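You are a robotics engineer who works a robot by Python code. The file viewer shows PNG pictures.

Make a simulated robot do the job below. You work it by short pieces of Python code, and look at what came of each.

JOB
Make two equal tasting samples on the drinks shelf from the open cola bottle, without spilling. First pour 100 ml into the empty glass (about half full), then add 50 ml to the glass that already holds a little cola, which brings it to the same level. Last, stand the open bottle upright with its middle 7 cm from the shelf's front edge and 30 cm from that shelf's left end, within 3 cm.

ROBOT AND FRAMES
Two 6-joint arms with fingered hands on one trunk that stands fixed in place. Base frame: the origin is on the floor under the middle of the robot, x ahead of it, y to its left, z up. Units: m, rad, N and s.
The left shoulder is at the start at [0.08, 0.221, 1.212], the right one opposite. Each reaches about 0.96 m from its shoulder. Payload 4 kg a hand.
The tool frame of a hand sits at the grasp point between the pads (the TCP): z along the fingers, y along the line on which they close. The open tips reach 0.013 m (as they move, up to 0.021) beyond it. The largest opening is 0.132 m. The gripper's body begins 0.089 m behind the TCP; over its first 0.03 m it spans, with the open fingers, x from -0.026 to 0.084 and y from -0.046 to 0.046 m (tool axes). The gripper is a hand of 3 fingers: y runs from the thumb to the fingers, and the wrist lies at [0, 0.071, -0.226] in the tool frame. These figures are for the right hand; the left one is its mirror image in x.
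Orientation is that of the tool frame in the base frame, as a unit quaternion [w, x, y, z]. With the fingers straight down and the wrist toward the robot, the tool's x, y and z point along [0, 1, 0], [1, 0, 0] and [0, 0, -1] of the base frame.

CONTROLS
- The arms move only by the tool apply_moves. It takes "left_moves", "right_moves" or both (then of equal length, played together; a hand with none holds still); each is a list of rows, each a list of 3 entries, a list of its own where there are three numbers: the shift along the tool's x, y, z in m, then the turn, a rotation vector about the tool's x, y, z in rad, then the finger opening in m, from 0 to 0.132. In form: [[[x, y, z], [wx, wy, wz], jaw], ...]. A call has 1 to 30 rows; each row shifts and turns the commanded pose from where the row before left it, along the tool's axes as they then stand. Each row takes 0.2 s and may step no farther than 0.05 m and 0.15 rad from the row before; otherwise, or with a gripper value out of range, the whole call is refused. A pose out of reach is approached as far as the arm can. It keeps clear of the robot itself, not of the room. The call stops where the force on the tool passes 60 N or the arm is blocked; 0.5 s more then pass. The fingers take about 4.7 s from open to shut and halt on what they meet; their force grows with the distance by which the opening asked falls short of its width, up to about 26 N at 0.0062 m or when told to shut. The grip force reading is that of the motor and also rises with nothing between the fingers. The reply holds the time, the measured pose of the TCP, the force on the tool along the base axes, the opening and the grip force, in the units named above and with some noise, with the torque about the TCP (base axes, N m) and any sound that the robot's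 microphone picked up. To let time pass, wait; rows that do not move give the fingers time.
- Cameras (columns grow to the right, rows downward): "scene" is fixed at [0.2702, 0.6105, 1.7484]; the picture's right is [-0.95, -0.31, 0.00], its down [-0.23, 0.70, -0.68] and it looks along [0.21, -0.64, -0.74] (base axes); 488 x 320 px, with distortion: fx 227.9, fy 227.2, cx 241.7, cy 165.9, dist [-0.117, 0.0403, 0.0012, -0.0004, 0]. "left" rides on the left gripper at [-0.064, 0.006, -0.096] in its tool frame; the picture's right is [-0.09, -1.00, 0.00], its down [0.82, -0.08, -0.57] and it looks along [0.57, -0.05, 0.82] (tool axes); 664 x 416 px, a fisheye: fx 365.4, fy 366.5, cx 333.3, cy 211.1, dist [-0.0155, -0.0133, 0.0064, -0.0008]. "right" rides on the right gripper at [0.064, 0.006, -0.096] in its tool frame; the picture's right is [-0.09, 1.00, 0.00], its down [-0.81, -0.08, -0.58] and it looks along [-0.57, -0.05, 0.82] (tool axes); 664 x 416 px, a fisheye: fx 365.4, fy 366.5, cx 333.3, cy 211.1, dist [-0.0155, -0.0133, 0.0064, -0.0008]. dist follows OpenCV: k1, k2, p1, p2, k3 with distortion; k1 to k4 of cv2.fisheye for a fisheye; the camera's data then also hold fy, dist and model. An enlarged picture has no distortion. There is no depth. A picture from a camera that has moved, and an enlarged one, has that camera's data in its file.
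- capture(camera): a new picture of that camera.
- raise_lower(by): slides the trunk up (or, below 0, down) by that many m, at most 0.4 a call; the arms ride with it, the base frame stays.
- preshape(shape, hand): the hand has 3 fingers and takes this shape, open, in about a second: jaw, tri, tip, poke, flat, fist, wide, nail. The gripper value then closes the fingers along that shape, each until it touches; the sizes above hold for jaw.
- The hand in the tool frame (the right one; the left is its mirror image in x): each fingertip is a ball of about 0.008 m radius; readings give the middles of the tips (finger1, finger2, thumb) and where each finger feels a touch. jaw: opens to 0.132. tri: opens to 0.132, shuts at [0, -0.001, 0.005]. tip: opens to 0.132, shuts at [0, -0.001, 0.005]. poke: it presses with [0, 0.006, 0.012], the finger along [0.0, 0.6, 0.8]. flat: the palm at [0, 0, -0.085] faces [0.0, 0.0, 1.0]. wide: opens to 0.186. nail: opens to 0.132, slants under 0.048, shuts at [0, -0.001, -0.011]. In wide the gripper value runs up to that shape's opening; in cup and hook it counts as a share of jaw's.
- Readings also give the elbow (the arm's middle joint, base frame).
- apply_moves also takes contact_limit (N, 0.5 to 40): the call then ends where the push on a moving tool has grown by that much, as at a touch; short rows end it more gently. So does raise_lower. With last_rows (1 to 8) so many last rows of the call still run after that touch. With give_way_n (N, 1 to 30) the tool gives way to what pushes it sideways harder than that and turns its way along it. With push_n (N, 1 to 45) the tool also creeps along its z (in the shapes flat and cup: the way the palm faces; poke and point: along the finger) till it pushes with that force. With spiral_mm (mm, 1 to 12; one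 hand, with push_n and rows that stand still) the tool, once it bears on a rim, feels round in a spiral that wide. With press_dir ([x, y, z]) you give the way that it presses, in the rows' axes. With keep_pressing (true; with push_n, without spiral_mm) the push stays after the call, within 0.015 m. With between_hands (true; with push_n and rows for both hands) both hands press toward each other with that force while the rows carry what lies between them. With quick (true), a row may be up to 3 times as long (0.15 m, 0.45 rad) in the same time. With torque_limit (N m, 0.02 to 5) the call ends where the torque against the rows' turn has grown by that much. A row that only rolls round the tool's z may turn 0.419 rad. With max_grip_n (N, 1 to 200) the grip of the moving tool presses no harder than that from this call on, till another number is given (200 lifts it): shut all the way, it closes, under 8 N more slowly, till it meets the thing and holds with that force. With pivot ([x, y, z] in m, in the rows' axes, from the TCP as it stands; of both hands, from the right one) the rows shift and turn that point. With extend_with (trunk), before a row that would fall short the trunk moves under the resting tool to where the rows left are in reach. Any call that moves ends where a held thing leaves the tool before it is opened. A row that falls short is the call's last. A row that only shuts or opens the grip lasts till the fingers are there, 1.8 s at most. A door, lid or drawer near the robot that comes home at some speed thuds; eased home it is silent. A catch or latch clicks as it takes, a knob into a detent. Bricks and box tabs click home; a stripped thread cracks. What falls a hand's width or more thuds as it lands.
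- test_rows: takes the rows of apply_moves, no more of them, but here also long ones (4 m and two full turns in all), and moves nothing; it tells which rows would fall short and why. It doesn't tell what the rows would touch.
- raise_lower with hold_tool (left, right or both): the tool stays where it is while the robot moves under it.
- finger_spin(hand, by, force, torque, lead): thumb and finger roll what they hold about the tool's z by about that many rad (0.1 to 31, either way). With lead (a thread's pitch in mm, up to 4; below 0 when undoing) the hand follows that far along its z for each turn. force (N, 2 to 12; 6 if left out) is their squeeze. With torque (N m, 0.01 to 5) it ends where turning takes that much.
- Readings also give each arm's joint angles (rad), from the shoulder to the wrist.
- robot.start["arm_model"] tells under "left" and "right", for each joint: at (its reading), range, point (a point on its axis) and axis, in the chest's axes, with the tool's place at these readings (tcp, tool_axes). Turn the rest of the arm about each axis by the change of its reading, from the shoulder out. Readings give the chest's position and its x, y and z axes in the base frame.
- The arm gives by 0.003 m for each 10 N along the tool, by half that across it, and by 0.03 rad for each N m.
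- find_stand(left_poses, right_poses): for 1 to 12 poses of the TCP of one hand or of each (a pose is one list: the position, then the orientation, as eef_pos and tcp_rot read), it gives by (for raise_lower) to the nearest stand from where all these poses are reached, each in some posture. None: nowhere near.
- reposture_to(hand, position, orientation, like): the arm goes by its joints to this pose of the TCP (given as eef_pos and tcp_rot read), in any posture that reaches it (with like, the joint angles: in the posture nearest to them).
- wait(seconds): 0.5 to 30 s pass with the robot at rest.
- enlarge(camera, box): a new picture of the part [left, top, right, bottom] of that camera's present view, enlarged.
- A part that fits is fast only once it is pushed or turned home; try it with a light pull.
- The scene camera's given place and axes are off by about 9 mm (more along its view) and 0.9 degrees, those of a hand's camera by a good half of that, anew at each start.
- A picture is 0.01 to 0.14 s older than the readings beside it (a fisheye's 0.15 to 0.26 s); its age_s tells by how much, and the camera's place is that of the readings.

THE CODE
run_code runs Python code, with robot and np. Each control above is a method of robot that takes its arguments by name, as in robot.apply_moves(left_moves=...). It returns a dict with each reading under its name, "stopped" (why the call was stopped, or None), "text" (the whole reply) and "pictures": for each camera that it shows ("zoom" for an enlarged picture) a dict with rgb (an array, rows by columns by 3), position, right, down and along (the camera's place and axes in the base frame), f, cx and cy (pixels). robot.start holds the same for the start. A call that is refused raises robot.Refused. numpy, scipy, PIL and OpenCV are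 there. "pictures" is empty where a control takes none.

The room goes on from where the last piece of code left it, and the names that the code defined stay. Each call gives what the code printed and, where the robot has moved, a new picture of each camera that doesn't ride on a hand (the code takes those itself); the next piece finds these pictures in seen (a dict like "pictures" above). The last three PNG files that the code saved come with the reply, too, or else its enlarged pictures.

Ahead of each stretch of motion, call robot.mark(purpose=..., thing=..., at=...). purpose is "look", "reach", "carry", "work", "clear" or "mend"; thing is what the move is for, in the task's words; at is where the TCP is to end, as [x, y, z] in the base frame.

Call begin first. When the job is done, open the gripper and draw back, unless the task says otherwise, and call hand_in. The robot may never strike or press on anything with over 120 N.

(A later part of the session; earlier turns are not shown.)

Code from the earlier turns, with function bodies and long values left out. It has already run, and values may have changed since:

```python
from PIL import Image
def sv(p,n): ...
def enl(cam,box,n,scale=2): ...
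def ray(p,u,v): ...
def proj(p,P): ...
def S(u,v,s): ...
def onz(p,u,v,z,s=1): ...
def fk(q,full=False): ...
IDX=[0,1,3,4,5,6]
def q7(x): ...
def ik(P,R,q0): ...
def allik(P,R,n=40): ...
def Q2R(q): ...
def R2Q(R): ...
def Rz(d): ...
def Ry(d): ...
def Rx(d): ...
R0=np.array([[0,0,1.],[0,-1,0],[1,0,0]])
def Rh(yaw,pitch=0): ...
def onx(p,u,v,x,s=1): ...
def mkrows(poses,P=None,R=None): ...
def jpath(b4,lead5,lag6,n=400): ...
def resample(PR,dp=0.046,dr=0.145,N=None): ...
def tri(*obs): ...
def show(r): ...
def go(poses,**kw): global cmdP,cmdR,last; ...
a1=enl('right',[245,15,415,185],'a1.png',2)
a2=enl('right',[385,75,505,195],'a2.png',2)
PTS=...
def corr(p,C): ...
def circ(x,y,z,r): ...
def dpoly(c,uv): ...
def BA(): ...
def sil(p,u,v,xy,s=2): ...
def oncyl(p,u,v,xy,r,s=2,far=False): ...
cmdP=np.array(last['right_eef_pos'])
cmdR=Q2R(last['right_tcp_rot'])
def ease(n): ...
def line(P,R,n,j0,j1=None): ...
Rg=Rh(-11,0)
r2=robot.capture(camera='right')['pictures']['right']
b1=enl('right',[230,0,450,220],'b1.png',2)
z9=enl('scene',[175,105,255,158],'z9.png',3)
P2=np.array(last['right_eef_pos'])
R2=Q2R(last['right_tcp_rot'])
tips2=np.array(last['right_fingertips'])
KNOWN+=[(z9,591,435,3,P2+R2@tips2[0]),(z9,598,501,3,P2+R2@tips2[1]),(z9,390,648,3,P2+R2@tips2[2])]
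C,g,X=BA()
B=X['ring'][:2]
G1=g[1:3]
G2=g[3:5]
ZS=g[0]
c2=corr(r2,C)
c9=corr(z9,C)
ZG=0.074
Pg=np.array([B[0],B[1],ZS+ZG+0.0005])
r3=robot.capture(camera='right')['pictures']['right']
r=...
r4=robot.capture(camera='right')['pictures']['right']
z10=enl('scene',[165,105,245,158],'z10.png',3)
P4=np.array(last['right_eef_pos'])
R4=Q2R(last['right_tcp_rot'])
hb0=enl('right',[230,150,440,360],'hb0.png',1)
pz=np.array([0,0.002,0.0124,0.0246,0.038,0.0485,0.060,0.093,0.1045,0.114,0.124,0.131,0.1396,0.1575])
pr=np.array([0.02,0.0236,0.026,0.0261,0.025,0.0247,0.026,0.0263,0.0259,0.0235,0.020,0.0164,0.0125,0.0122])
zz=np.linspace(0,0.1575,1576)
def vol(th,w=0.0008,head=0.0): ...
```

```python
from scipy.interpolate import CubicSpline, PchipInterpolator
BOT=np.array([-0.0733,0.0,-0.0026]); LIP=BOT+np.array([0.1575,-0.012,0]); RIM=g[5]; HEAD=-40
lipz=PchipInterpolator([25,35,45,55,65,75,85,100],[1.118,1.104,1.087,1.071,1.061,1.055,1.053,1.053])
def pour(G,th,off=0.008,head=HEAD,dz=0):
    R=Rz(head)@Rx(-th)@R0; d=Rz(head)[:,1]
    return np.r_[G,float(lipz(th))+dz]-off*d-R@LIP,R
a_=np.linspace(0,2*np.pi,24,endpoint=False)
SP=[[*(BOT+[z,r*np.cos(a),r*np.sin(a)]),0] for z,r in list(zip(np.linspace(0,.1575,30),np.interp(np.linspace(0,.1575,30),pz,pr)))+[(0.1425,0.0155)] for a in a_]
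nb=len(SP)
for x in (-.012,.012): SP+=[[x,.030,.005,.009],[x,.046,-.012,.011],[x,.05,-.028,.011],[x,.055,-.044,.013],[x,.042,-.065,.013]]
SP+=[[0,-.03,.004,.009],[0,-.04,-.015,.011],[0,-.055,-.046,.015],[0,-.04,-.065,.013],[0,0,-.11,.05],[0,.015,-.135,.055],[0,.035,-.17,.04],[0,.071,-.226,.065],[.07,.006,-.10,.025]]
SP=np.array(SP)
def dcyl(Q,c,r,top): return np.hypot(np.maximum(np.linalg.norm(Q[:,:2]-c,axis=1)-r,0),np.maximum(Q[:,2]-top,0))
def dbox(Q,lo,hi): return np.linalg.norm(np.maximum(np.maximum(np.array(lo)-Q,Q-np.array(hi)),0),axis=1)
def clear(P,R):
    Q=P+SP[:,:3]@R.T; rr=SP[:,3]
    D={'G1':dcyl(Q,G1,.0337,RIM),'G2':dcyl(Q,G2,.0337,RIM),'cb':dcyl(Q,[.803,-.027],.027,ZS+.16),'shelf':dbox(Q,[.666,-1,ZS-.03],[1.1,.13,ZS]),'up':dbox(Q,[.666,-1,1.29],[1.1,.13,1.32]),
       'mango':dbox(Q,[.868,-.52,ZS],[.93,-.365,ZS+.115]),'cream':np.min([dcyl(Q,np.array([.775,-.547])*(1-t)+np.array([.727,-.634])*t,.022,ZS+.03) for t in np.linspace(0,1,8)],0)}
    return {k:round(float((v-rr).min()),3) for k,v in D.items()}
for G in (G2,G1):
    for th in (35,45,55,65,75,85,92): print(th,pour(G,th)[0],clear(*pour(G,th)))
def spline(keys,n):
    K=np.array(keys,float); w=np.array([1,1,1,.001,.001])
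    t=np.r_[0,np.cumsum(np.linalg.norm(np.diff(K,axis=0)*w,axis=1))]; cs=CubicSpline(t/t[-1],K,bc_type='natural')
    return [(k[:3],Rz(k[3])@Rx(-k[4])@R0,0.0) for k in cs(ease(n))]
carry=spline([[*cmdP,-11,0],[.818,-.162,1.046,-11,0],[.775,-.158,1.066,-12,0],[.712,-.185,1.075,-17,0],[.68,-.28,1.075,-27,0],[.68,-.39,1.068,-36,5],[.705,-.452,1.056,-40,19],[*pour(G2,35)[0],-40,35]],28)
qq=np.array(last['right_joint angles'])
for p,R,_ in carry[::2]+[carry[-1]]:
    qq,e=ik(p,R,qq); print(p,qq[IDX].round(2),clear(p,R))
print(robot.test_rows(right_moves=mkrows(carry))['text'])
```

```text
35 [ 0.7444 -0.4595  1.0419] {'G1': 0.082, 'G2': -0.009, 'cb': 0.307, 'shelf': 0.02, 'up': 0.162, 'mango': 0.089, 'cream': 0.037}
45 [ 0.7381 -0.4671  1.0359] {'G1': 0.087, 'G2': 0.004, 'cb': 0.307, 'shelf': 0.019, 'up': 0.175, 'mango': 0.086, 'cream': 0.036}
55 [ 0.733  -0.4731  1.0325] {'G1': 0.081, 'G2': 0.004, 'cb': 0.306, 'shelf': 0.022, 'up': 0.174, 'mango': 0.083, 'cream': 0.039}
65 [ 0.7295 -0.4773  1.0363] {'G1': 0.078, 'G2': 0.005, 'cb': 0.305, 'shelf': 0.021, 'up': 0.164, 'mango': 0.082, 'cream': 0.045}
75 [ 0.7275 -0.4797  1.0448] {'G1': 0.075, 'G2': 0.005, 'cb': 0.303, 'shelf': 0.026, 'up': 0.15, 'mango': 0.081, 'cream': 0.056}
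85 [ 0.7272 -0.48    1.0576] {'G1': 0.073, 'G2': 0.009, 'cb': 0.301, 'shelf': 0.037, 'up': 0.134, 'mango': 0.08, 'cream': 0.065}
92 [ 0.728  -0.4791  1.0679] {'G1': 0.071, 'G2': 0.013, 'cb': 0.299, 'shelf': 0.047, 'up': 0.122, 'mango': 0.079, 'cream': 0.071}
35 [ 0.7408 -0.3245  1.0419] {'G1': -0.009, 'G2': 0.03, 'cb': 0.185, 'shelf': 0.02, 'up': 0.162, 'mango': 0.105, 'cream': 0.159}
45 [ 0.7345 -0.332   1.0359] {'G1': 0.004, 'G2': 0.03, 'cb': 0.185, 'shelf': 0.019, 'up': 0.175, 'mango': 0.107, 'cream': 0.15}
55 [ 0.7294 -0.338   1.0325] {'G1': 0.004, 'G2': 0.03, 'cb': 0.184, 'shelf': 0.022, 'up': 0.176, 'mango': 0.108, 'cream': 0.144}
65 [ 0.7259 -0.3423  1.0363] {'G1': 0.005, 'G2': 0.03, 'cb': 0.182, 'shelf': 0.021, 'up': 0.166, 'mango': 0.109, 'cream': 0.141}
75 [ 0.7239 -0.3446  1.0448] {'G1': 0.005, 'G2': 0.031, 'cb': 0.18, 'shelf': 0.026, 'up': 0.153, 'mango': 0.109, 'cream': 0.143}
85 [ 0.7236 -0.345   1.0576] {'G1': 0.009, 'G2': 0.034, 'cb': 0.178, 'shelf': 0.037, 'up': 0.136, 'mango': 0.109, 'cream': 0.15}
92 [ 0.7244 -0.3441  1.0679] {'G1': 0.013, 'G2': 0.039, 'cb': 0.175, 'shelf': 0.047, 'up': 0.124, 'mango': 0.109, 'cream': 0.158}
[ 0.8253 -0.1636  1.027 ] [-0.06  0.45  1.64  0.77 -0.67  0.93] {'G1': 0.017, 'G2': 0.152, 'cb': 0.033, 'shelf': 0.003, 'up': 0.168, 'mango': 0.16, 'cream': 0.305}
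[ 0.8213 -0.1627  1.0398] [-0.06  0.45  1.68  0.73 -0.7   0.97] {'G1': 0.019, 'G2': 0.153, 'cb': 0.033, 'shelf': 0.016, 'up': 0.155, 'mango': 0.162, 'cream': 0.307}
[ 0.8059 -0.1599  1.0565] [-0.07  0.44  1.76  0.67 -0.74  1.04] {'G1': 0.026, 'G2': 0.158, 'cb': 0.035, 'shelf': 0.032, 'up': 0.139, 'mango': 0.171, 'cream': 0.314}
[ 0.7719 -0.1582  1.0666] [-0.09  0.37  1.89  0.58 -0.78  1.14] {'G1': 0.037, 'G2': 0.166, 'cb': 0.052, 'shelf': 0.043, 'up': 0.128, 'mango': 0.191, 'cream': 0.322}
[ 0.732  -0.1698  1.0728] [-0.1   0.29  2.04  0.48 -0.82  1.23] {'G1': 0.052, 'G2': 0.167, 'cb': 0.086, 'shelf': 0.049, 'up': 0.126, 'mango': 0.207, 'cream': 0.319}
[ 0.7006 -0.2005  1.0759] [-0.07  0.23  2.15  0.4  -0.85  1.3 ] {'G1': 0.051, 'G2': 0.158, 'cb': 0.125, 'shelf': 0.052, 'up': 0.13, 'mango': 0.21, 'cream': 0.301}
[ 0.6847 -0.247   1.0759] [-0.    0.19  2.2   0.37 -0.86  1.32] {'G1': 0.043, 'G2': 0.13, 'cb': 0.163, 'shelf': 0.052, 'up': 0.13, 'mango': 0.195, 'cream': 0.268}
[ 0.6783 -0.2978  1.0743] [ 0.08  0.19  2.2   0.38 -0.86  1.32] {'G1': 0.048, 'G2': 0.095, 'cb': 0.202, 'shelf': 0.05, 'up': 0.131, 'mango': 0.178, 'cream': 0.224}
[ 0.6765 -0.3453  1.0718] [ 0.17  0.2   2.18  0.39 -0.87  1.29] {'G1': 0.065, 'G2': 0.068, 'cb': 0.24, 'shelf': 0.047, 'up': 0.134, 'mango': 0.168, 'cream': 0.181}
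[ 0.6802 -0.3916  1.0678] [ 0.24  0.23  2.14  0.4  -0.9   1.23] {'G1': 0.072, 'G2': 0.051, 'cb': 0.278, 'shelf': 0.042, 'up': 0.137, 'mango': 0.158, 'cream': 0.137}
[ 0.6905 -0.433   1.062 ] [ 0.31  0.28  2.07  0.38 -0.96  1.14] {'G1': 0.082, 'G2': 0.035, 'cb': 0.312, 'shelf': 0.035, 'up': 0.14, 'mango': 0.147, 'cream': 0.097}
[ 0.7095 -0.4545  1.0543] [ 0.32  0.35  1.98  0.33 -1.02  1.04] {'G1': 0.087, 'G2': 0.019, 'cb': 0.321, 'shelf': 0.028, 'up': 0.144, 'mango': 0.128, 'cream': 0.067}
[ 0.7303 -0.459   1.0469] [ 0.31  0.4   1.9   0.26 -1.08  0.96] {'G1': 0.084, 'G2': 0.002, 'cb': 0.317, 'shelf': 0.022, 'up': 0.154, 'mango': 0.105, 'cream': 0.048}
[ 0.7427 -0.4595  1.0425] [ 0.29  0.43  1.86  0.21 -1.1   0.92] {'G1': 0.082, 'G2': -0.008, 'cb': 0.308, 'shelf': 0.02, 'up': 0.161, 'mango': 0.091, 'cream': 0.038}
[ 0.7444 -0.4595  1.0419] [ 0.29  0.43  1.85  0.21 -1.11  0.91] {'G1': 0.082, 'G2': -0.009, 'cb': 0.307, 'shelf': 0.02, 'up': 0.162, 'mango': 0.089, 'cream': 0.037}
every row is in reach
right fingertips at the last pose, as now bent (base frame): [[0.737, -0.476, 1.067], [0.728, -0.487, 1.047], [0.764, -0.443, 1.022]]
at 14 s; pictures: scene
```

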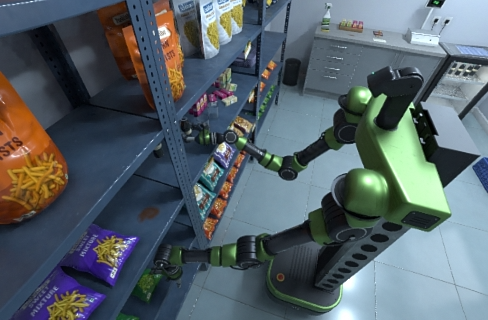

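```python
offf=PchipInterpolator([25,35,45,55,70,100],[.024,.018,.014,.012,.009,.009])
TH=[30,35,40,45,50,55,60,65,70,75,80,85,90,100]; Z=[]
for th in TH:
    for dz in np.arange(-0.01,0.05,0.0005):
        c=clear(*pour(G2,th,float(offf(th)),dz=dz))
        if c['G2']>=0.011 and c['shelf']>=0.014: break
    Z.append(float(lipz(th))+dz)
print(np.c_[TH,Z].T)
cf=np.polyfit(TH,Z,4); print(np.polyval(cf,TH)-Z)
lipz=lambda th: np.polyval(cf,th)
def pour(G,th,head=HEAD,dz=0,doff=0):
    R=Rz(head)@Rx(-th)@R0; d=Rz(head)[:,1]
    return np.r_[G,float(lipz(th))+dz]-(float(offf(th))+doff)*d-R@LIP,R
carry=spline([[*cmdP,-11,0],[.818,-.162,1.046,-11,0],[.775,-.158,1.066,-12,0],[.715,-.187,1.075,-17,0],[.687,-.28,1.077,-27,0],[.684,-.39,1.073,-36,6],[.703,-.452,1.064,-40,21],[*pour(G2,38)[0],-40,38]],30)
for p,R,_ in carry[8::2]+[carry[-1]]: print(p,clear(p,R))
print(robot.test_rows(right_moves=mkrows(carry))['text'])
```

```text
[[ 30.      35.      40.      45.      50.      55.      60.      65.      70.      75.      80.      85.      90.     100.    ]
 [  1.1494   1.1455   1.1381   1.1165   1.0835   1.0775   1.0729   1.069    1.0649   1.061    1.0571   1.054    1.0505   1.047 ]]
[ 0.0049 -0.0029 -0.0101 -0.004   0.0139  0.0065  0.0001 -0.0041 -0.0052 -0.0038 -0.0007  0.0025  0.0053 -0.0024]
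[ 0.7461 -0.1648  1.071 ] {'G1': 0.048, 'G2': 0.167, 'cb': 0.073, 'shelf': 0.047, 'up': 0.125, 'mango': 0.201, 'cream': 0.321}
[ 0.714  -0.1882  1.0751] {'G1': 0.05, 'G2': 0.16, 'cb': 0.109, 'shelf': 0.051, 'up': 0.128, 'mango': 0.207, 'cream': 0.308}
[ 0.6954 -0.2266  1.0766] {'G1': 0.04, 'G2': 0.139, 'cb': 0.143, 'shelf': 0.052, 'up': 0.129, 'mango': 0.198, 'cream': 0.281}
[ 0.6877 -0.2728  1.0769] {'G1': 0.036, 'G2': 0.108, 'cb': 0.178, 'shelf': 0.053, 'up': 0.129, 'mango': 0.179, 'cream': 0.244}
[ 0.6839 -0.318   1.0777] {'G1': 0.05, 'G2': 0.078, 'cb': 0.214, 'shelf': 0.053, 'up': 0.128, 'mango': 0.167, 'cream': 0.204}
[ 0.6827 -0.3608  1.0765] {'G1': 0.066, 'G2': 0.056, 'cb': 0.25, 'shelf': 0.052, 'up': 0.129, 'mango': 0.159, 'cream': 0.164}
[ 0.6851 -0.4023  1.0707] {'G1': 0.072, 'G2': 0.046, 'cb': 0.286, 'shelf': 0.045, 'up': 0.134, 'mango': 0.153, 'cream': 0.126}
[ 0.6933 -0.4372  1.0643] {'G1': 0.083, 'G2': 0.034, 'cb': 0.315, 'shelf': 0.038, 'up': 0.137, 'mango': 0.144, 'cream': 0.092}
[ 0.709  -0.4569  1.0653] {'G1': 0.09, 'G2': 0.023, 'cb': 0.324, 'shelf': 0.039, 'up': 0.135, 'mango': 0.129, 'cream': 0.069}
[ 0.7257 -0.4649  1.0708] {'G1': 0.093, 'G2': 0.013, 'cb': 0.322, 'shelf': 0.048, 'up': 0.132, 'mango': 0.112, 'cream': 0.056}
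[ 0.7355 -0.4681  1.0747] {'G1': 0.095, 'G2': 0.009, 'cb': 0.317, 'shelf': 0.054, 'up': 0.131, 'mango': 0.102, 'cream': 0.052}
[ 0.7369 -0.4685  1.0752] {'G1': 0.095, 'G2': 0.008, 'cb': 0.316, 'shelf': 0.054, 'up': 0.131, 'mango': 0.1, 'cream': 0.052}
every row is in reach
right fingertips at the last pose, as now bent (base frame): [[0.73, -0.484, 1.101], [0.721, -0.495, 1.082], [0.755, -0.453, 1.054]]
at 14 s; pictures: scene
```

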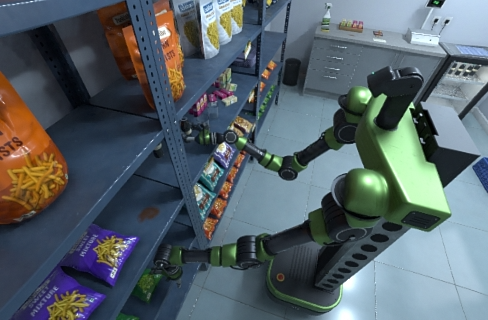

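```python
offf=PchipInterpolate=PchipInterpolator([30,40,45,50,55,65,75,100],[.044,.029,.022,.016,.013,.010,.009,.009])
lipz=PchipInterpolator([30,40,45,50,55,65,75,85,100],[1.111,1.097,1.090,1.083,1.0775,1.069,1.061,1.0545,1.05])
for th in (40,45,50,55,65,75,85): print(th,clear(*pour(G2,th)))
carry=spline([[*cmdP,-11,0],[.818,-.162,1.044,-11,0],[.775,-.158,1.061,-12,0],[.715,-.187,1.067,-17,0],[.686,-.28,1.066,-27,0],[.682,-.39,1.059,-36,7],[.698,-.455,1.049,-40,23],[*pour(G2,40)[0],-40,40]],30)
cl=[clear(p,R) for p,R,_ in carry[3:]]; mn={k:min(c[k] for c in cl) for k in cl[0]}; print(mn)
if min(mn.values())>=0.010:
    robot.mark(purpose='carry',thing='open cola bottle to the empty glass',at=[float(v) for v in carry[-1][0]])
    r=go(carry); show(r)
    r5=robot.capture(camera='right')['pictures']['right']; sv(r5,'r5.png')
    hb1=enl('right',[230,150,440,360],'hb1.png',1)
    BOX=[190,85,260,131]
    z11=enl('scene',BOX,'z11.png',3); z11['st']='S'
```

```text
40 {'G1': 0.11, 'G2': 0.018, 'cb': 0.327, 'shelf': 0.02, 'up': 0.167, 'mango': 0.102, 'cream': 0.038}
45 {'G1': 0.101, 'G2': 0.018, 'cb': 0.32, 'shelf': 0.022, 'up': 0.172, 'mango': 0.096, 'cream': 0.039}
50 {'G1': 0.093, 'G2': 0.013, 'cb': 0.314, 'shelf': 0.025, 'up': 0.176, 'mango': 0.09, 'cream': 0.04}
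55 {'G1': 0.089, 'G2': 0.011, 'cb': 0.311, 'shelf': 0.028, 'up': 0.171, 'mango': 0.087, 'cream': 0.042}
65 {'G1': 0.083, 'G2': 0.011, 'cb': 0.307, 'shelf': 0.029, 'up': 0.158, 'mango': 0.083, 'cream': 0.05}
75 {'G1': 0.078, 'G2': 0.011, 'cb': 0.304, 'shelf': 0.032, 'up': 0.146, 'mango': 0.081, 'cream': 0.06}
85 {'G1': 0.074, 'G2': 0.011, 'cb': 0.302, 'shelf': 0.039, 'up': 0.133, 'mango': 0.08, 'cream': 0.066}
{'G1': 0.021, 'G2': 0.018, 'cb': 0.033, 'shelf': 0.02, 'up': 0.132, 'mango': 0.102, 'cream': 0.038}
stopped None t 20.4
 pos [ 0.7274 -0.4798  1.0384] err [-0.0002 -0.0002 -0.0018] roterr [ 0.006   0.0026 -0.0027]
 F [1.0, -0.4, -3.1] T [0.02, -0.01, -0.02] open 0.0437 grip 15.0 q [0.342, 0.414, 0.0, 1.897, 0.213, -1.183, 0.833] chest [0.0041, -0.0002, 1.212]
  right_touch [[0.0119, 0.0245, 0.005], [-0.0105, 0.0233, 0.005], [-0.0006, -0.0239, 0.0036]]
  right joints allow a turn about the tool's z of [1.396, -4.363]
hb1.png {'f': 1052.6, 'cx': 326.2, 'cy': 188.4} (664, 664, 3)
z11.png {'f': 1528.9, 'cx': 358.7, 'cy': 556.7} (321, 488, 3)
at 21 s; pictures: scene, r5.png, hb1.png, z11.png
```

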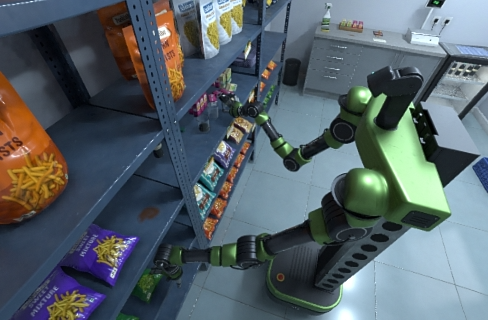

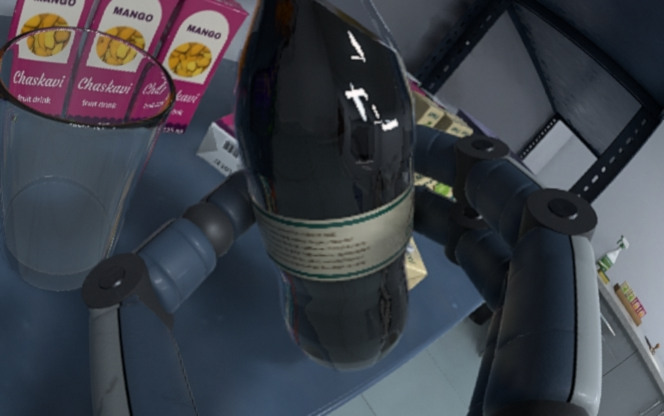

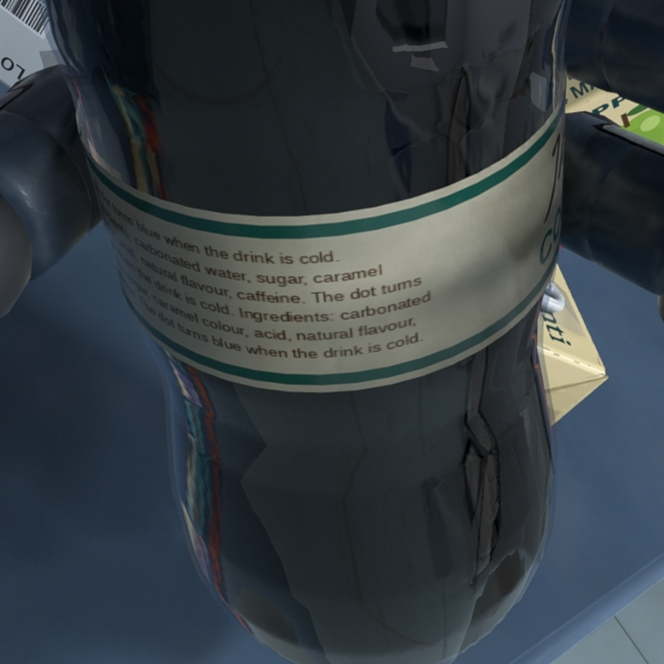

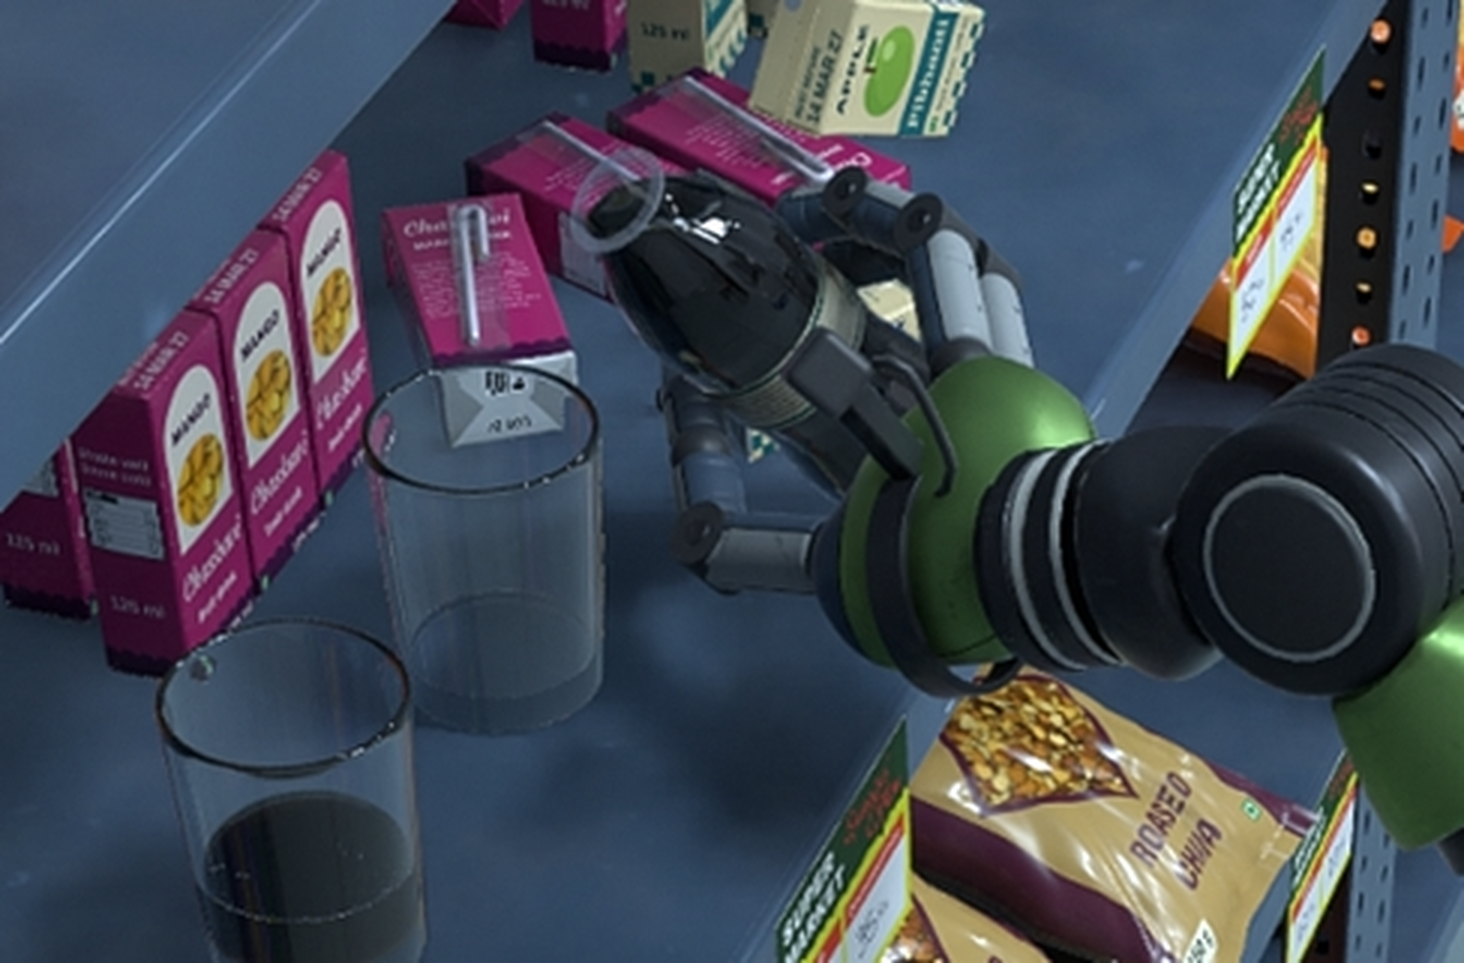

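```python
from PIL import ImageDraw
FL=0.0112
def rin(z): return 0.0270+(z-0.011)*(0.0307-0.0270)/(0.0847-0.011)
def ml(z): a,b=rin(FL),rin(z); return np.pi*(z-FL)*(a*a+a*b+b*b)/3*1e6
print('G1 level',oncyl(a2,590,981,G1,.0288),oncyl(a2,565,743,G1,.0288,far=True),'floor',oncyl(a2,570,1151,G1,.028))
print([(z,round(ml(z),1)) for z in (.0315,.032,.05,.051,.052)])
def overlay(p,curves,n,s=3):
    im=Image.fromarray(p['rgb']); im=im.resize((im.width*s,im.height*s),Image.LANCZOS); d=ImageDraw.Draw(im); q=corr(p,C)
    for c,col in curves:
        for u,v in (proj(q,c)+.5)*s-.5: d.ellipse([u-1,v-1,u+1,v+1],fill=col)
    im.save(n)
def ringc(z,r):
    P=np.array(last['right_eef_pos']); R=Q2R(last['right_tcp_rot']); return P+np.array([BOT+[z,r*np.cos(a),r*np.sin(a)] for a in a_])@R.T
r5['st']='H5'
cur=[(circ(*G2,RIM,.0337)[::15],'red'),(circ(*G2,ZS+.0515,rin(.0515))[::15],'yellow'),(ringc(.1428,.0155),'lime'),(ringc(.1575,.012),'cyan')]
overlay(z11,cur,'o1.png'); overlay(r5,cur,'o2.png',2)
```

```text
G1 level 0.0317771231031958 0.032229382729048184 floor 0.011783113234024145
[(0.0315, 48.3), (0.032, 49.5), (0.05, 95.5), (0.051, 98.1), (0.052, 100.8)]
at 21 s; pictures: o1.png, o2.png
```

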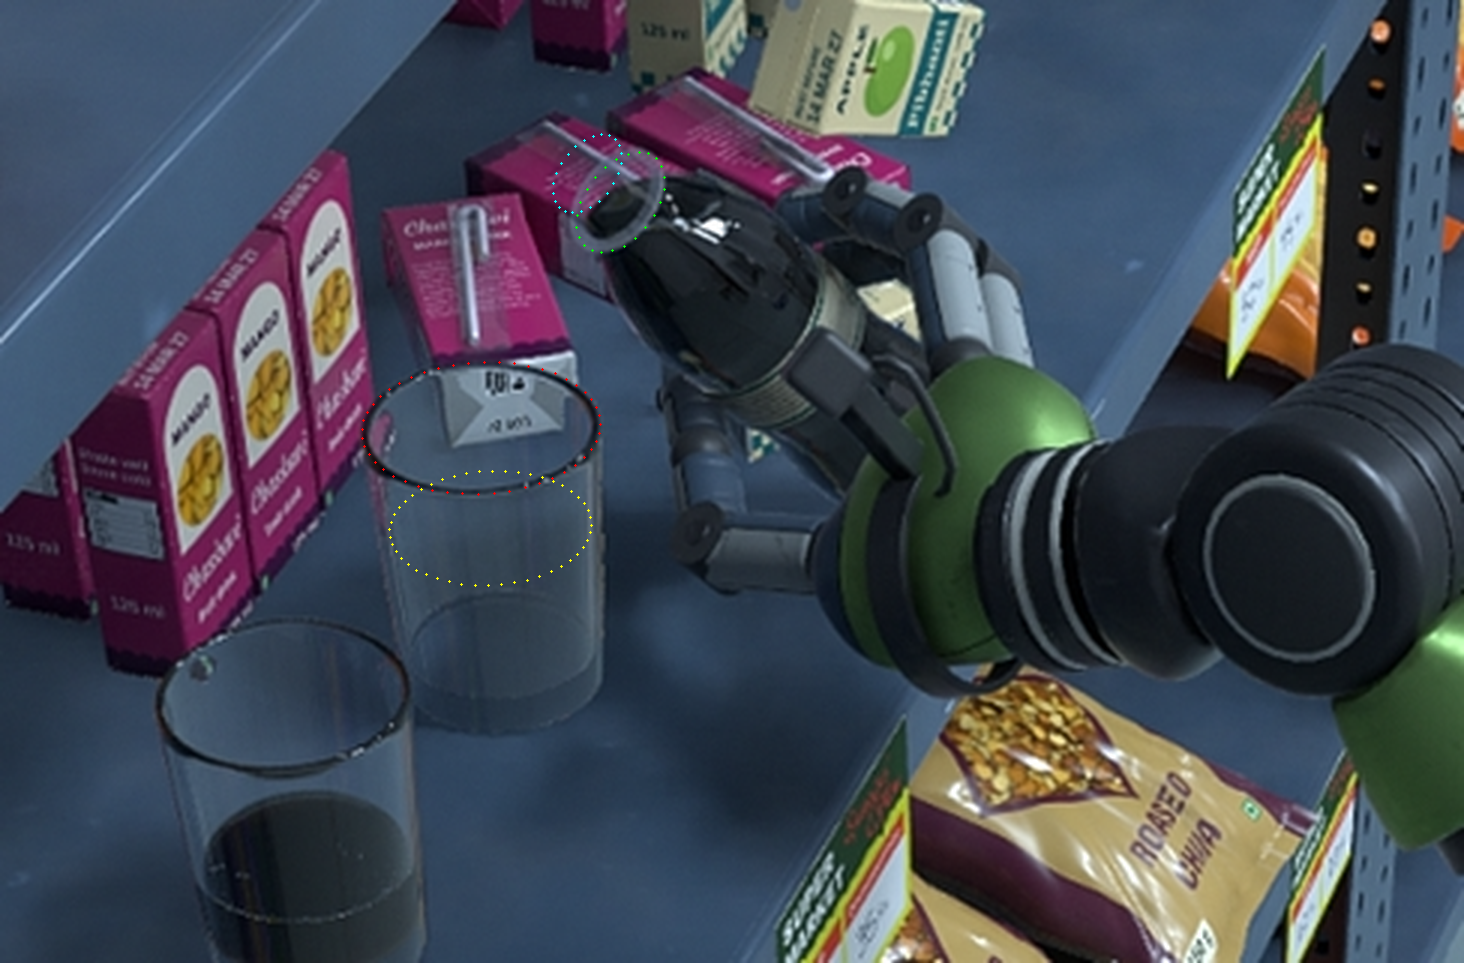

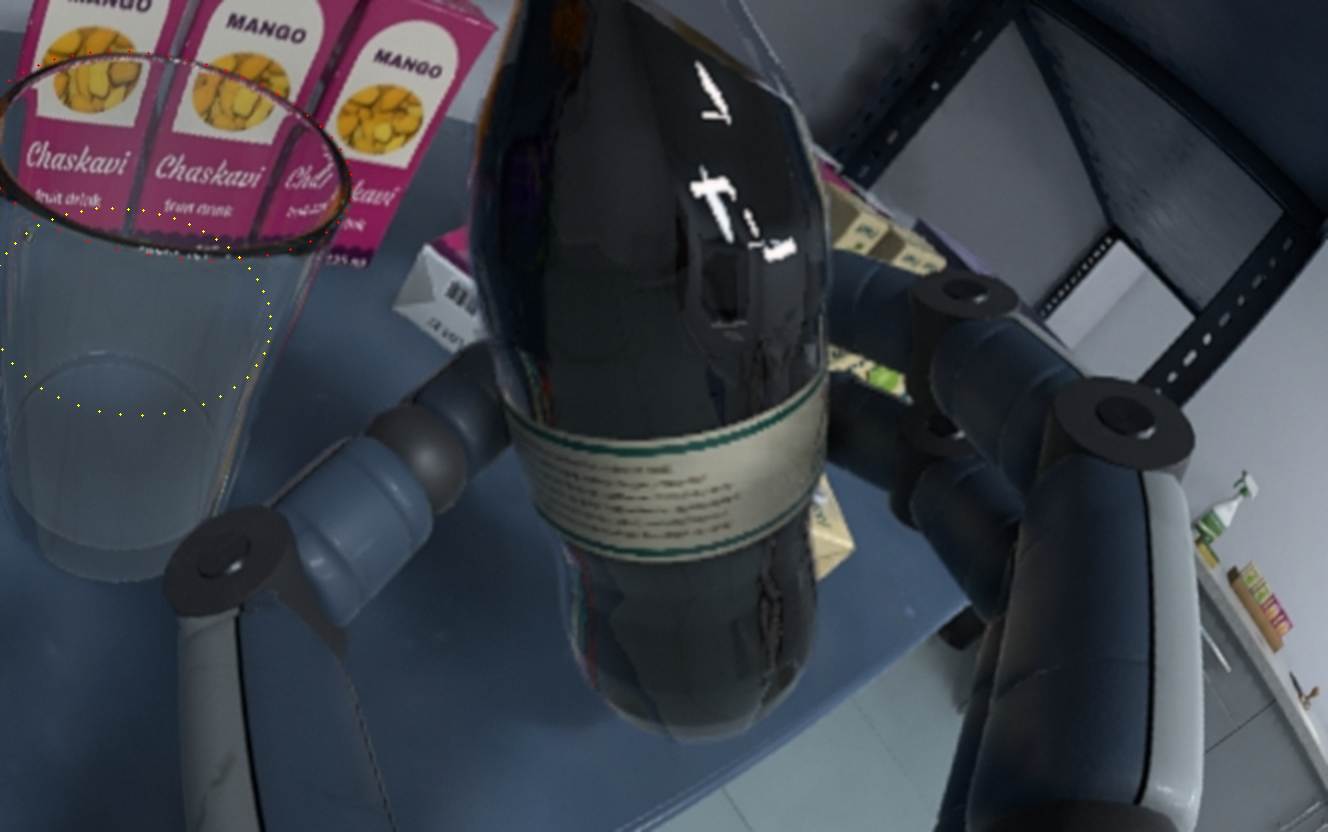

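```python
def tilt_of(r):
    return np.degrees(np.arccos(Q2R(r['right_tcp_rot'])[2,0]))
def tip(G,ths,**kw):
    r=go([(*pour(G,t,dz=0.001),0.0) for t in ths],**kw); print('t',r['time'],'tilt',round(tilt_of(r),2),'stopped',r['stopped'],'F',r['right_force']); return r
BOX2=[186,94,246,133]
def shot(n,G,box=BOX2):
    rr=robot.enlarge(camera='scene',box=box); p=rr['pictures']['zoom']; p['st']='S'
    overlay(p,[(circ(*G,ZS+.0517,rin(.0517))[::30],'yellow')],n); return p
robot.mark(purpose='work',thing='pour 100 ml of cola into the empty glass',at=[float(v) for v in pour(G2,81)[0]])
r=tip(G2,[41.5,44.5,48,51.5,54.5,57.5,60,62.5,64.7,66.7,68.5,70.1,71.5,72.7,73.7,74.6,75.4,76])
s1=shot('s1.png',G2); show(r)
r6=robot.capture(camera='right')['pictures']['right']; sv(r6,'r6.png')
s2=shot('s2.png',G2)
```

```text
t 25.3 tilt 75.59 stopped None F [0.4, 1.0, -2.4]
stopped None t 25.3
 pos [ 0.729  -0.4802  1.0513] err [ 0.0022  0.0004 -0.0012] roterr [ 0.0098  0.0004 -0.0026]
 F [0.4, 1.0, -2.4] T [0.04, -0.01, -0.02] open 0.0433 grip 14.6 q [0.271, 0.504, 0.0, 1.876, -0.175, -1.497, 0.478] chest [0.0042, -0.0001, 1.212]
  right_touch [[0.0121, 0.0244, 0.0045], [-0.0105, 0.0242, 0.0057], [-0.0003, -0.0236, 0.0041]]
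  right joints allow a turn about the tool's z of [2.094, -3.84]
at 28 s; pictures: scene, s1.png, r6.png, s2.png
```

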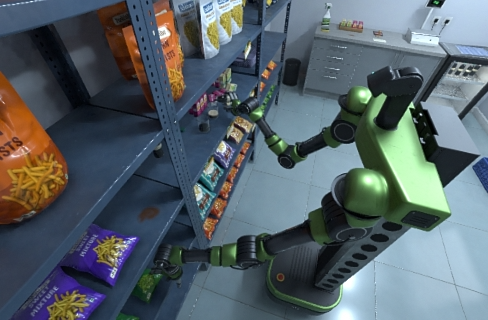

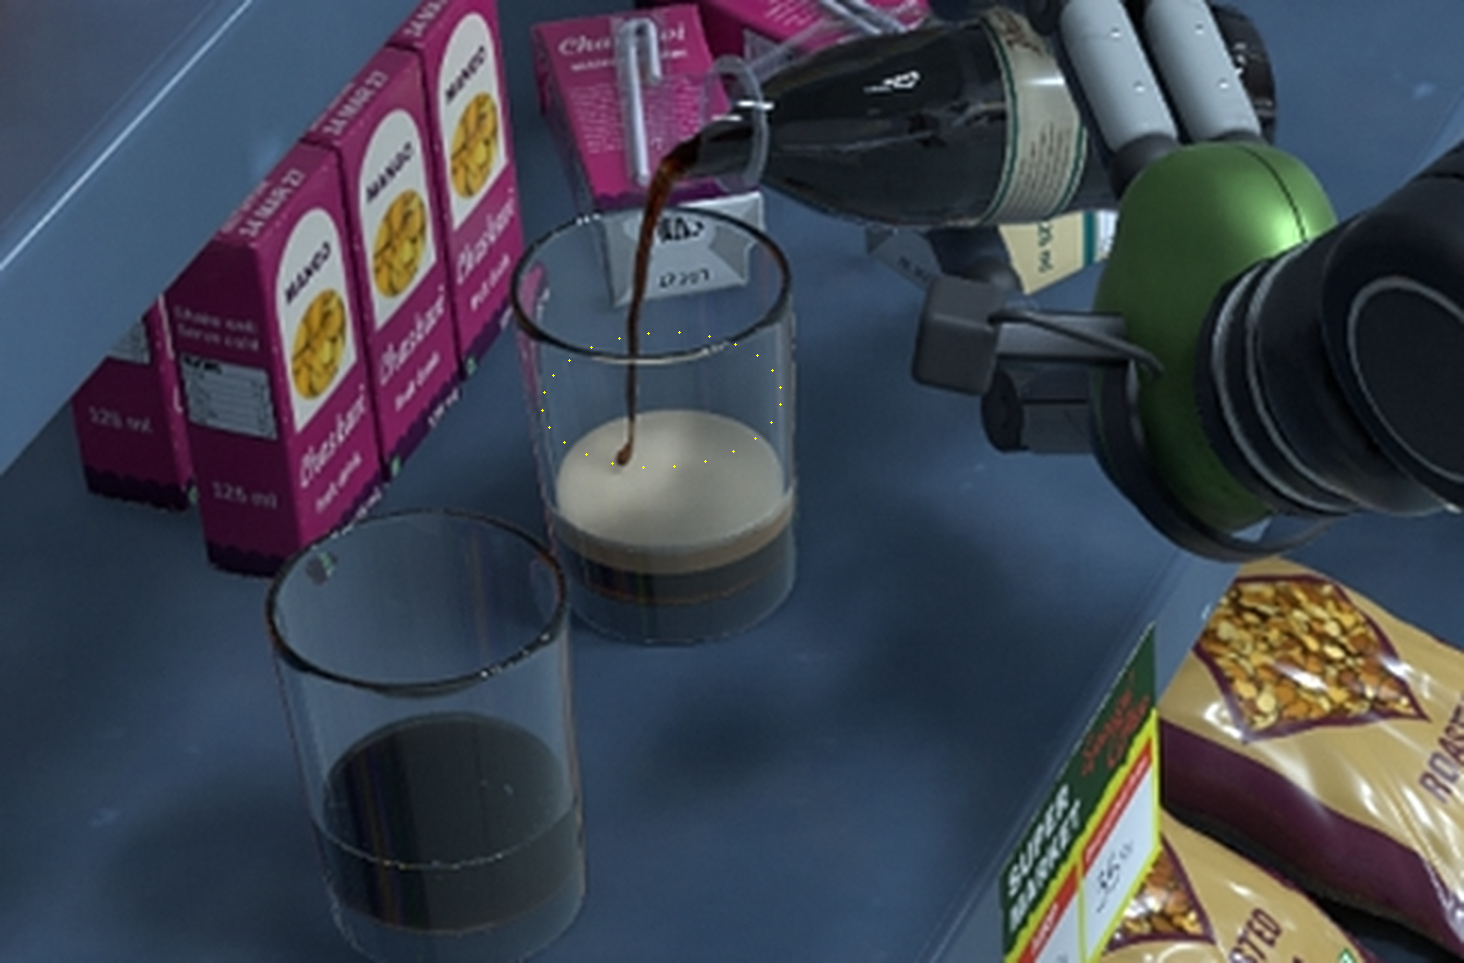

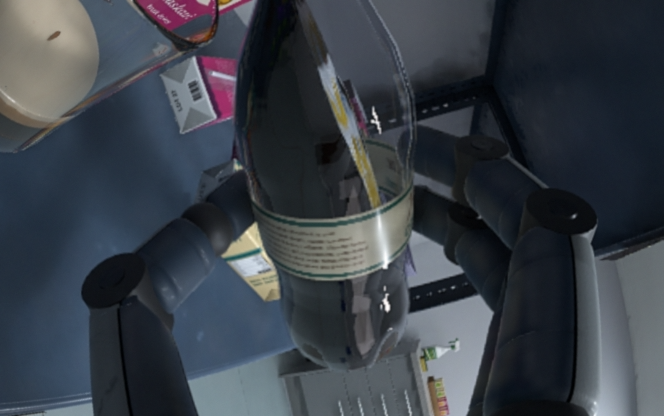

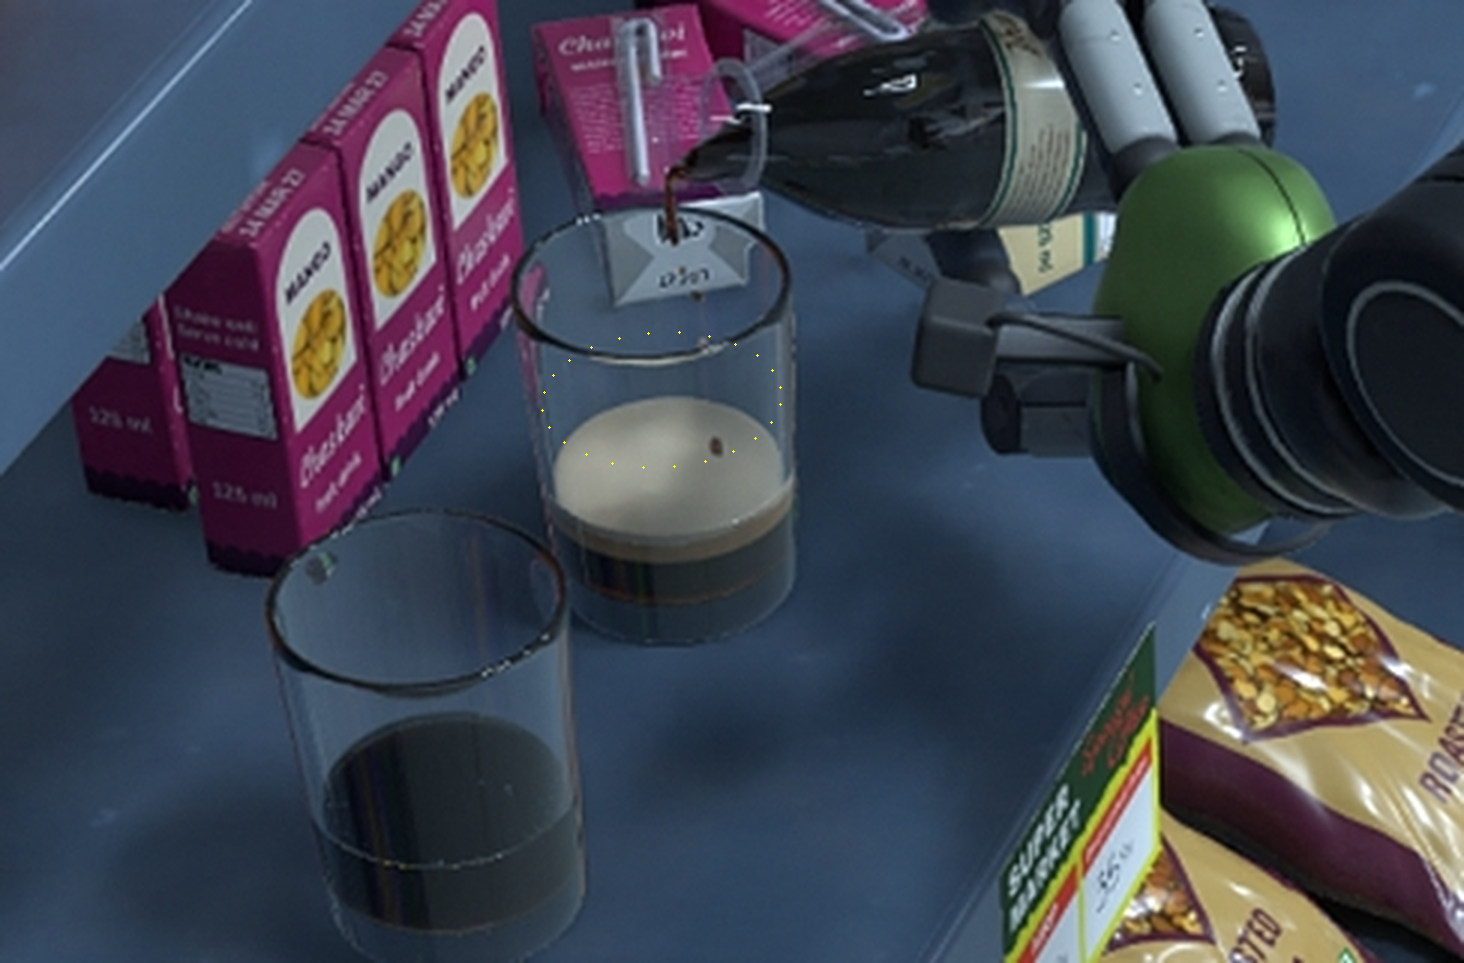

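```python
from scipy.ndimage import map_coordinates, gaussian_filter1d
def snap(box=BOX2):
    p=robot.enlarge(camera='scene',box=box)['pictures']['zoom']; p['st']='S'; return p
s3=snap()
ZL=np.arange(0.006,0.085,0.00025)
def prof(p,G,far=False):
    q=corr(p,C); v=q['position'][:2]-G; a0=np.arctan2(v[1],v[0])+(np.pi if far else 0); A=a0+np.radians(np.linspace(-35,35,29))
    Pp=np.stack([G[0]+rin(ZL)[:,None]*np.cos(A),G[1]+rin(ZL)[:,None]*np.sin(A),ZS+ZL[:,None]+0*A],-1).reshape(-1,3); uv=proj(q,Pp)
    return np.stack([np.median(map_coordinates(p['rgb'][...,c].astype(float),[uv[:,1],uv[:,0]],order=1).reshape(len(ZL),-1),1) for c in range(3)],1)
pp=[prof(p,G2) for p in (s1,s2,s3)]
for i in range(8,140,3): print('%.4f'%ZL[i],*[p[i].round() for p in pp])
overlay(s3,[],'s3.png')
```

```text
0.0080 [31. 42. 54.] [31. 42. 54.] [32. 43. 54.]
0.0088 [32. 43. 53.] [32. 42. 52.] [32. 43. 53.]
0.0095 [32. 40. 48.] [33. 41. 48.] [32. 41. 48.]
0.0103 [33. 39. 43.] [34. 39. 44.] [33. 40. 43.]
0.0110 [40. 42. 44.] [41. 43. 45.] [40. 43. 44.]
0.0118 [43. 44. 44.] [44. 44. 44.] [43. 43. 44.]
0.0125 [40. 40. 42.] [40. 40. 41.] [39. 40. 41.]
0.0133 [34. 38. 39.] [34. 37. 39.] [34. 37. 39.]
0.0140 [32. 37. 40.] [32. 36. 39.] [32. 37. 39.]
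0.0148 [31. 37. 40.] [30. 36. 40.] [32. 37. 40.]
0.0155 [29. 36. 39.] [30. 36. 40.] [31. 37. 40.]
0.0163 [28. 36. 39.] [29. 36. 39.] [30. 37. 40.]
0.0170 [29. 36. 40.] [30. 37. 40.] [30. 37. 40.]
0.0178 [30. 37. 40.] [29. 36. 39.] [31. 38. 40.]
0.0185 [28. 34. 36.] [30. 36. 40.] [30. 38. 40.]
0.0193 [34. 38. 39.] [30. 37. 40.] [29. 37. 40.]
0.0200 [48. 50. 48.] [30. 37. 40.] [30. 37. 40.]
0.0208 [61. 62. 57.] [29. 36. 39.] [29. 37. 39.]
0.0215 [63. 63. 58.] [28. 34. 38.] [30. 36. 39.]
0.0223 [63. 61. 57.] [29. 34. 37.] [29. 36. 39.]
0.0230 [63. 61. 56.] [38. 42. 43.] [28. 34. 37.]
0.0238 [62. 61. 56.] [52. 53. 51.] [31. 36. 39.]
0.0245 [62. 62. 57.] [61. 61. 57.] [43. 45. 45.]
0.0253 [64. 65. 62.] [62. 61. 56.] [57. 58. 55.]
0.0260 [66. 70. 68.] [62. 60. 55.] [63. 63. 59.]
0.0268 [70. 74. 74.] [62. 61. 55.] [63. 63. 58.]
0.0275 [74. 79. 79.] [63. 63. 58.] [63. 62. 56.]
0.0283 [85. 89. 88.] [66. 67. 63.] [63. 63. 57.]
0.0290 [97. 99. 96.] [71. 74. 72.] [64. 65. 60.]
0.0298 [101. 103.  99.] [71. 76. 76.] [68. 70. 68.]
0.0305 [102. 103.  99.] [72. 77. 77.] [74. 78. 76.]
0.0313 [102. 105.  99.] [80. 83. 83.] [79. 84. 83.]
0.0320 [103. 106. 100.] [95. 97. 94.] [96. 99. 95.]
0.0328 [105. 109. 102.] [100. 105. 100.] [102. 106. 101.]
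0.0335 [107. 110. 104.] [102. 105. 101.] [104. 107. 102.]
0.0343 [107. 111. 106.] [103. 106. 101.] [105. 108. 102.]
0.0350 [109. 111. 106.] [103. 107. 102.] [106. 109. 104.]
0.0358 [110. 114. 107.] [105. 107. 102.] [107. 110. 104.]
0.0365 [113. 116. 108.] [106. 110. 104.] [108. 111. 105.]
0.0373 [114. 117. 109.] [108. 110. 106.] [109. 111. 106.]
0.0380 [117. 119. 113.] [109. 112. 105.] [112. 114. 107.]
0.0388 [120. 122. 115.] [112. 114. 107.] [113. 115. 108.]
0.0395 [123. 126. 119.] [114. 117. 110.] [116. 118. 111.]
0.0403 [126. 129. 122.] [117. 120. 113.] [118. 121. 113.]
at 30 s; pictures: s3.png
```

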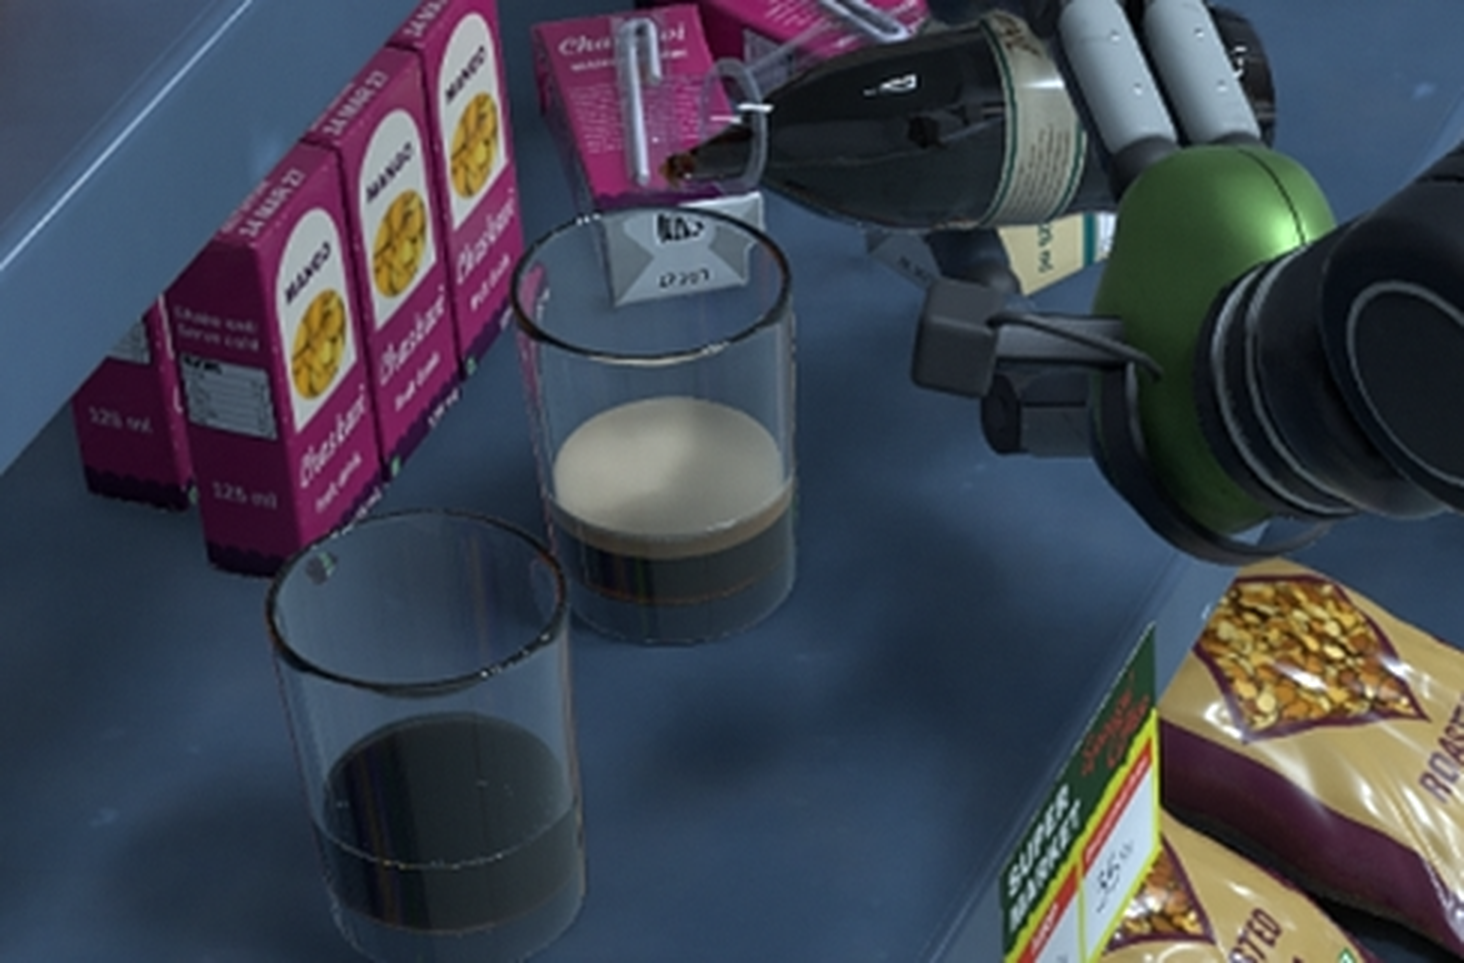

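```python
def gauge(p,G,zmin=0.016):
    r=prof(p,G)[:,0]; i0=np.searchsorted(ZL,zmin); dark=np.median(r[i0:i0+12])
    def cross(th):
        i=i0+np.argmax(r[i0:]>th); return ZL[i-1]+(th-r[i-1])/(r[i]-r[i-1])*0.00025
    a,b=cross(dark+16),cross(dark+57)
    return round(float(a),4),round(float(ml(a)),1),'foam ml',round(float(ml(b)-ml(a)),1)
print([gauge(p,G2) for p in (s1,s2,s3)])
r=tip(G2,[76.7,77.5,78.2,78.9,79.5,80.0,80.4,80.8,81.15,81.5,81.8,82.0])
s4=snap(); s5=snap(); s6=snap()
for p in (s4,s5,s6): print(gauge(p,G2))
overlay(s4,[],'s4.png',2); overlay(s6,[(circ(*G2,ZS+.0517,rin(.0517))[::30],'yellow')],'s6.png',2)
```

```text
[(0.0199, 20.1, 'foam ml', 20.2), (0.0234, 28.6, 'foam ml', 19.9), (0.0247, 31.6, 'foam ml', 16.8)]
t 35.4 tilt 81.41 stopped None F [0.5, 0.2, -1.7]
(0.0247, 31.8, 'foam ml', -140.8)
(0.0247, 31.8, 'foam ml', 113.2)
(0.0247, 31.7, 'foam ml', -140.8)
at 37 s; pictures: scene, s4.png, s6.png
```

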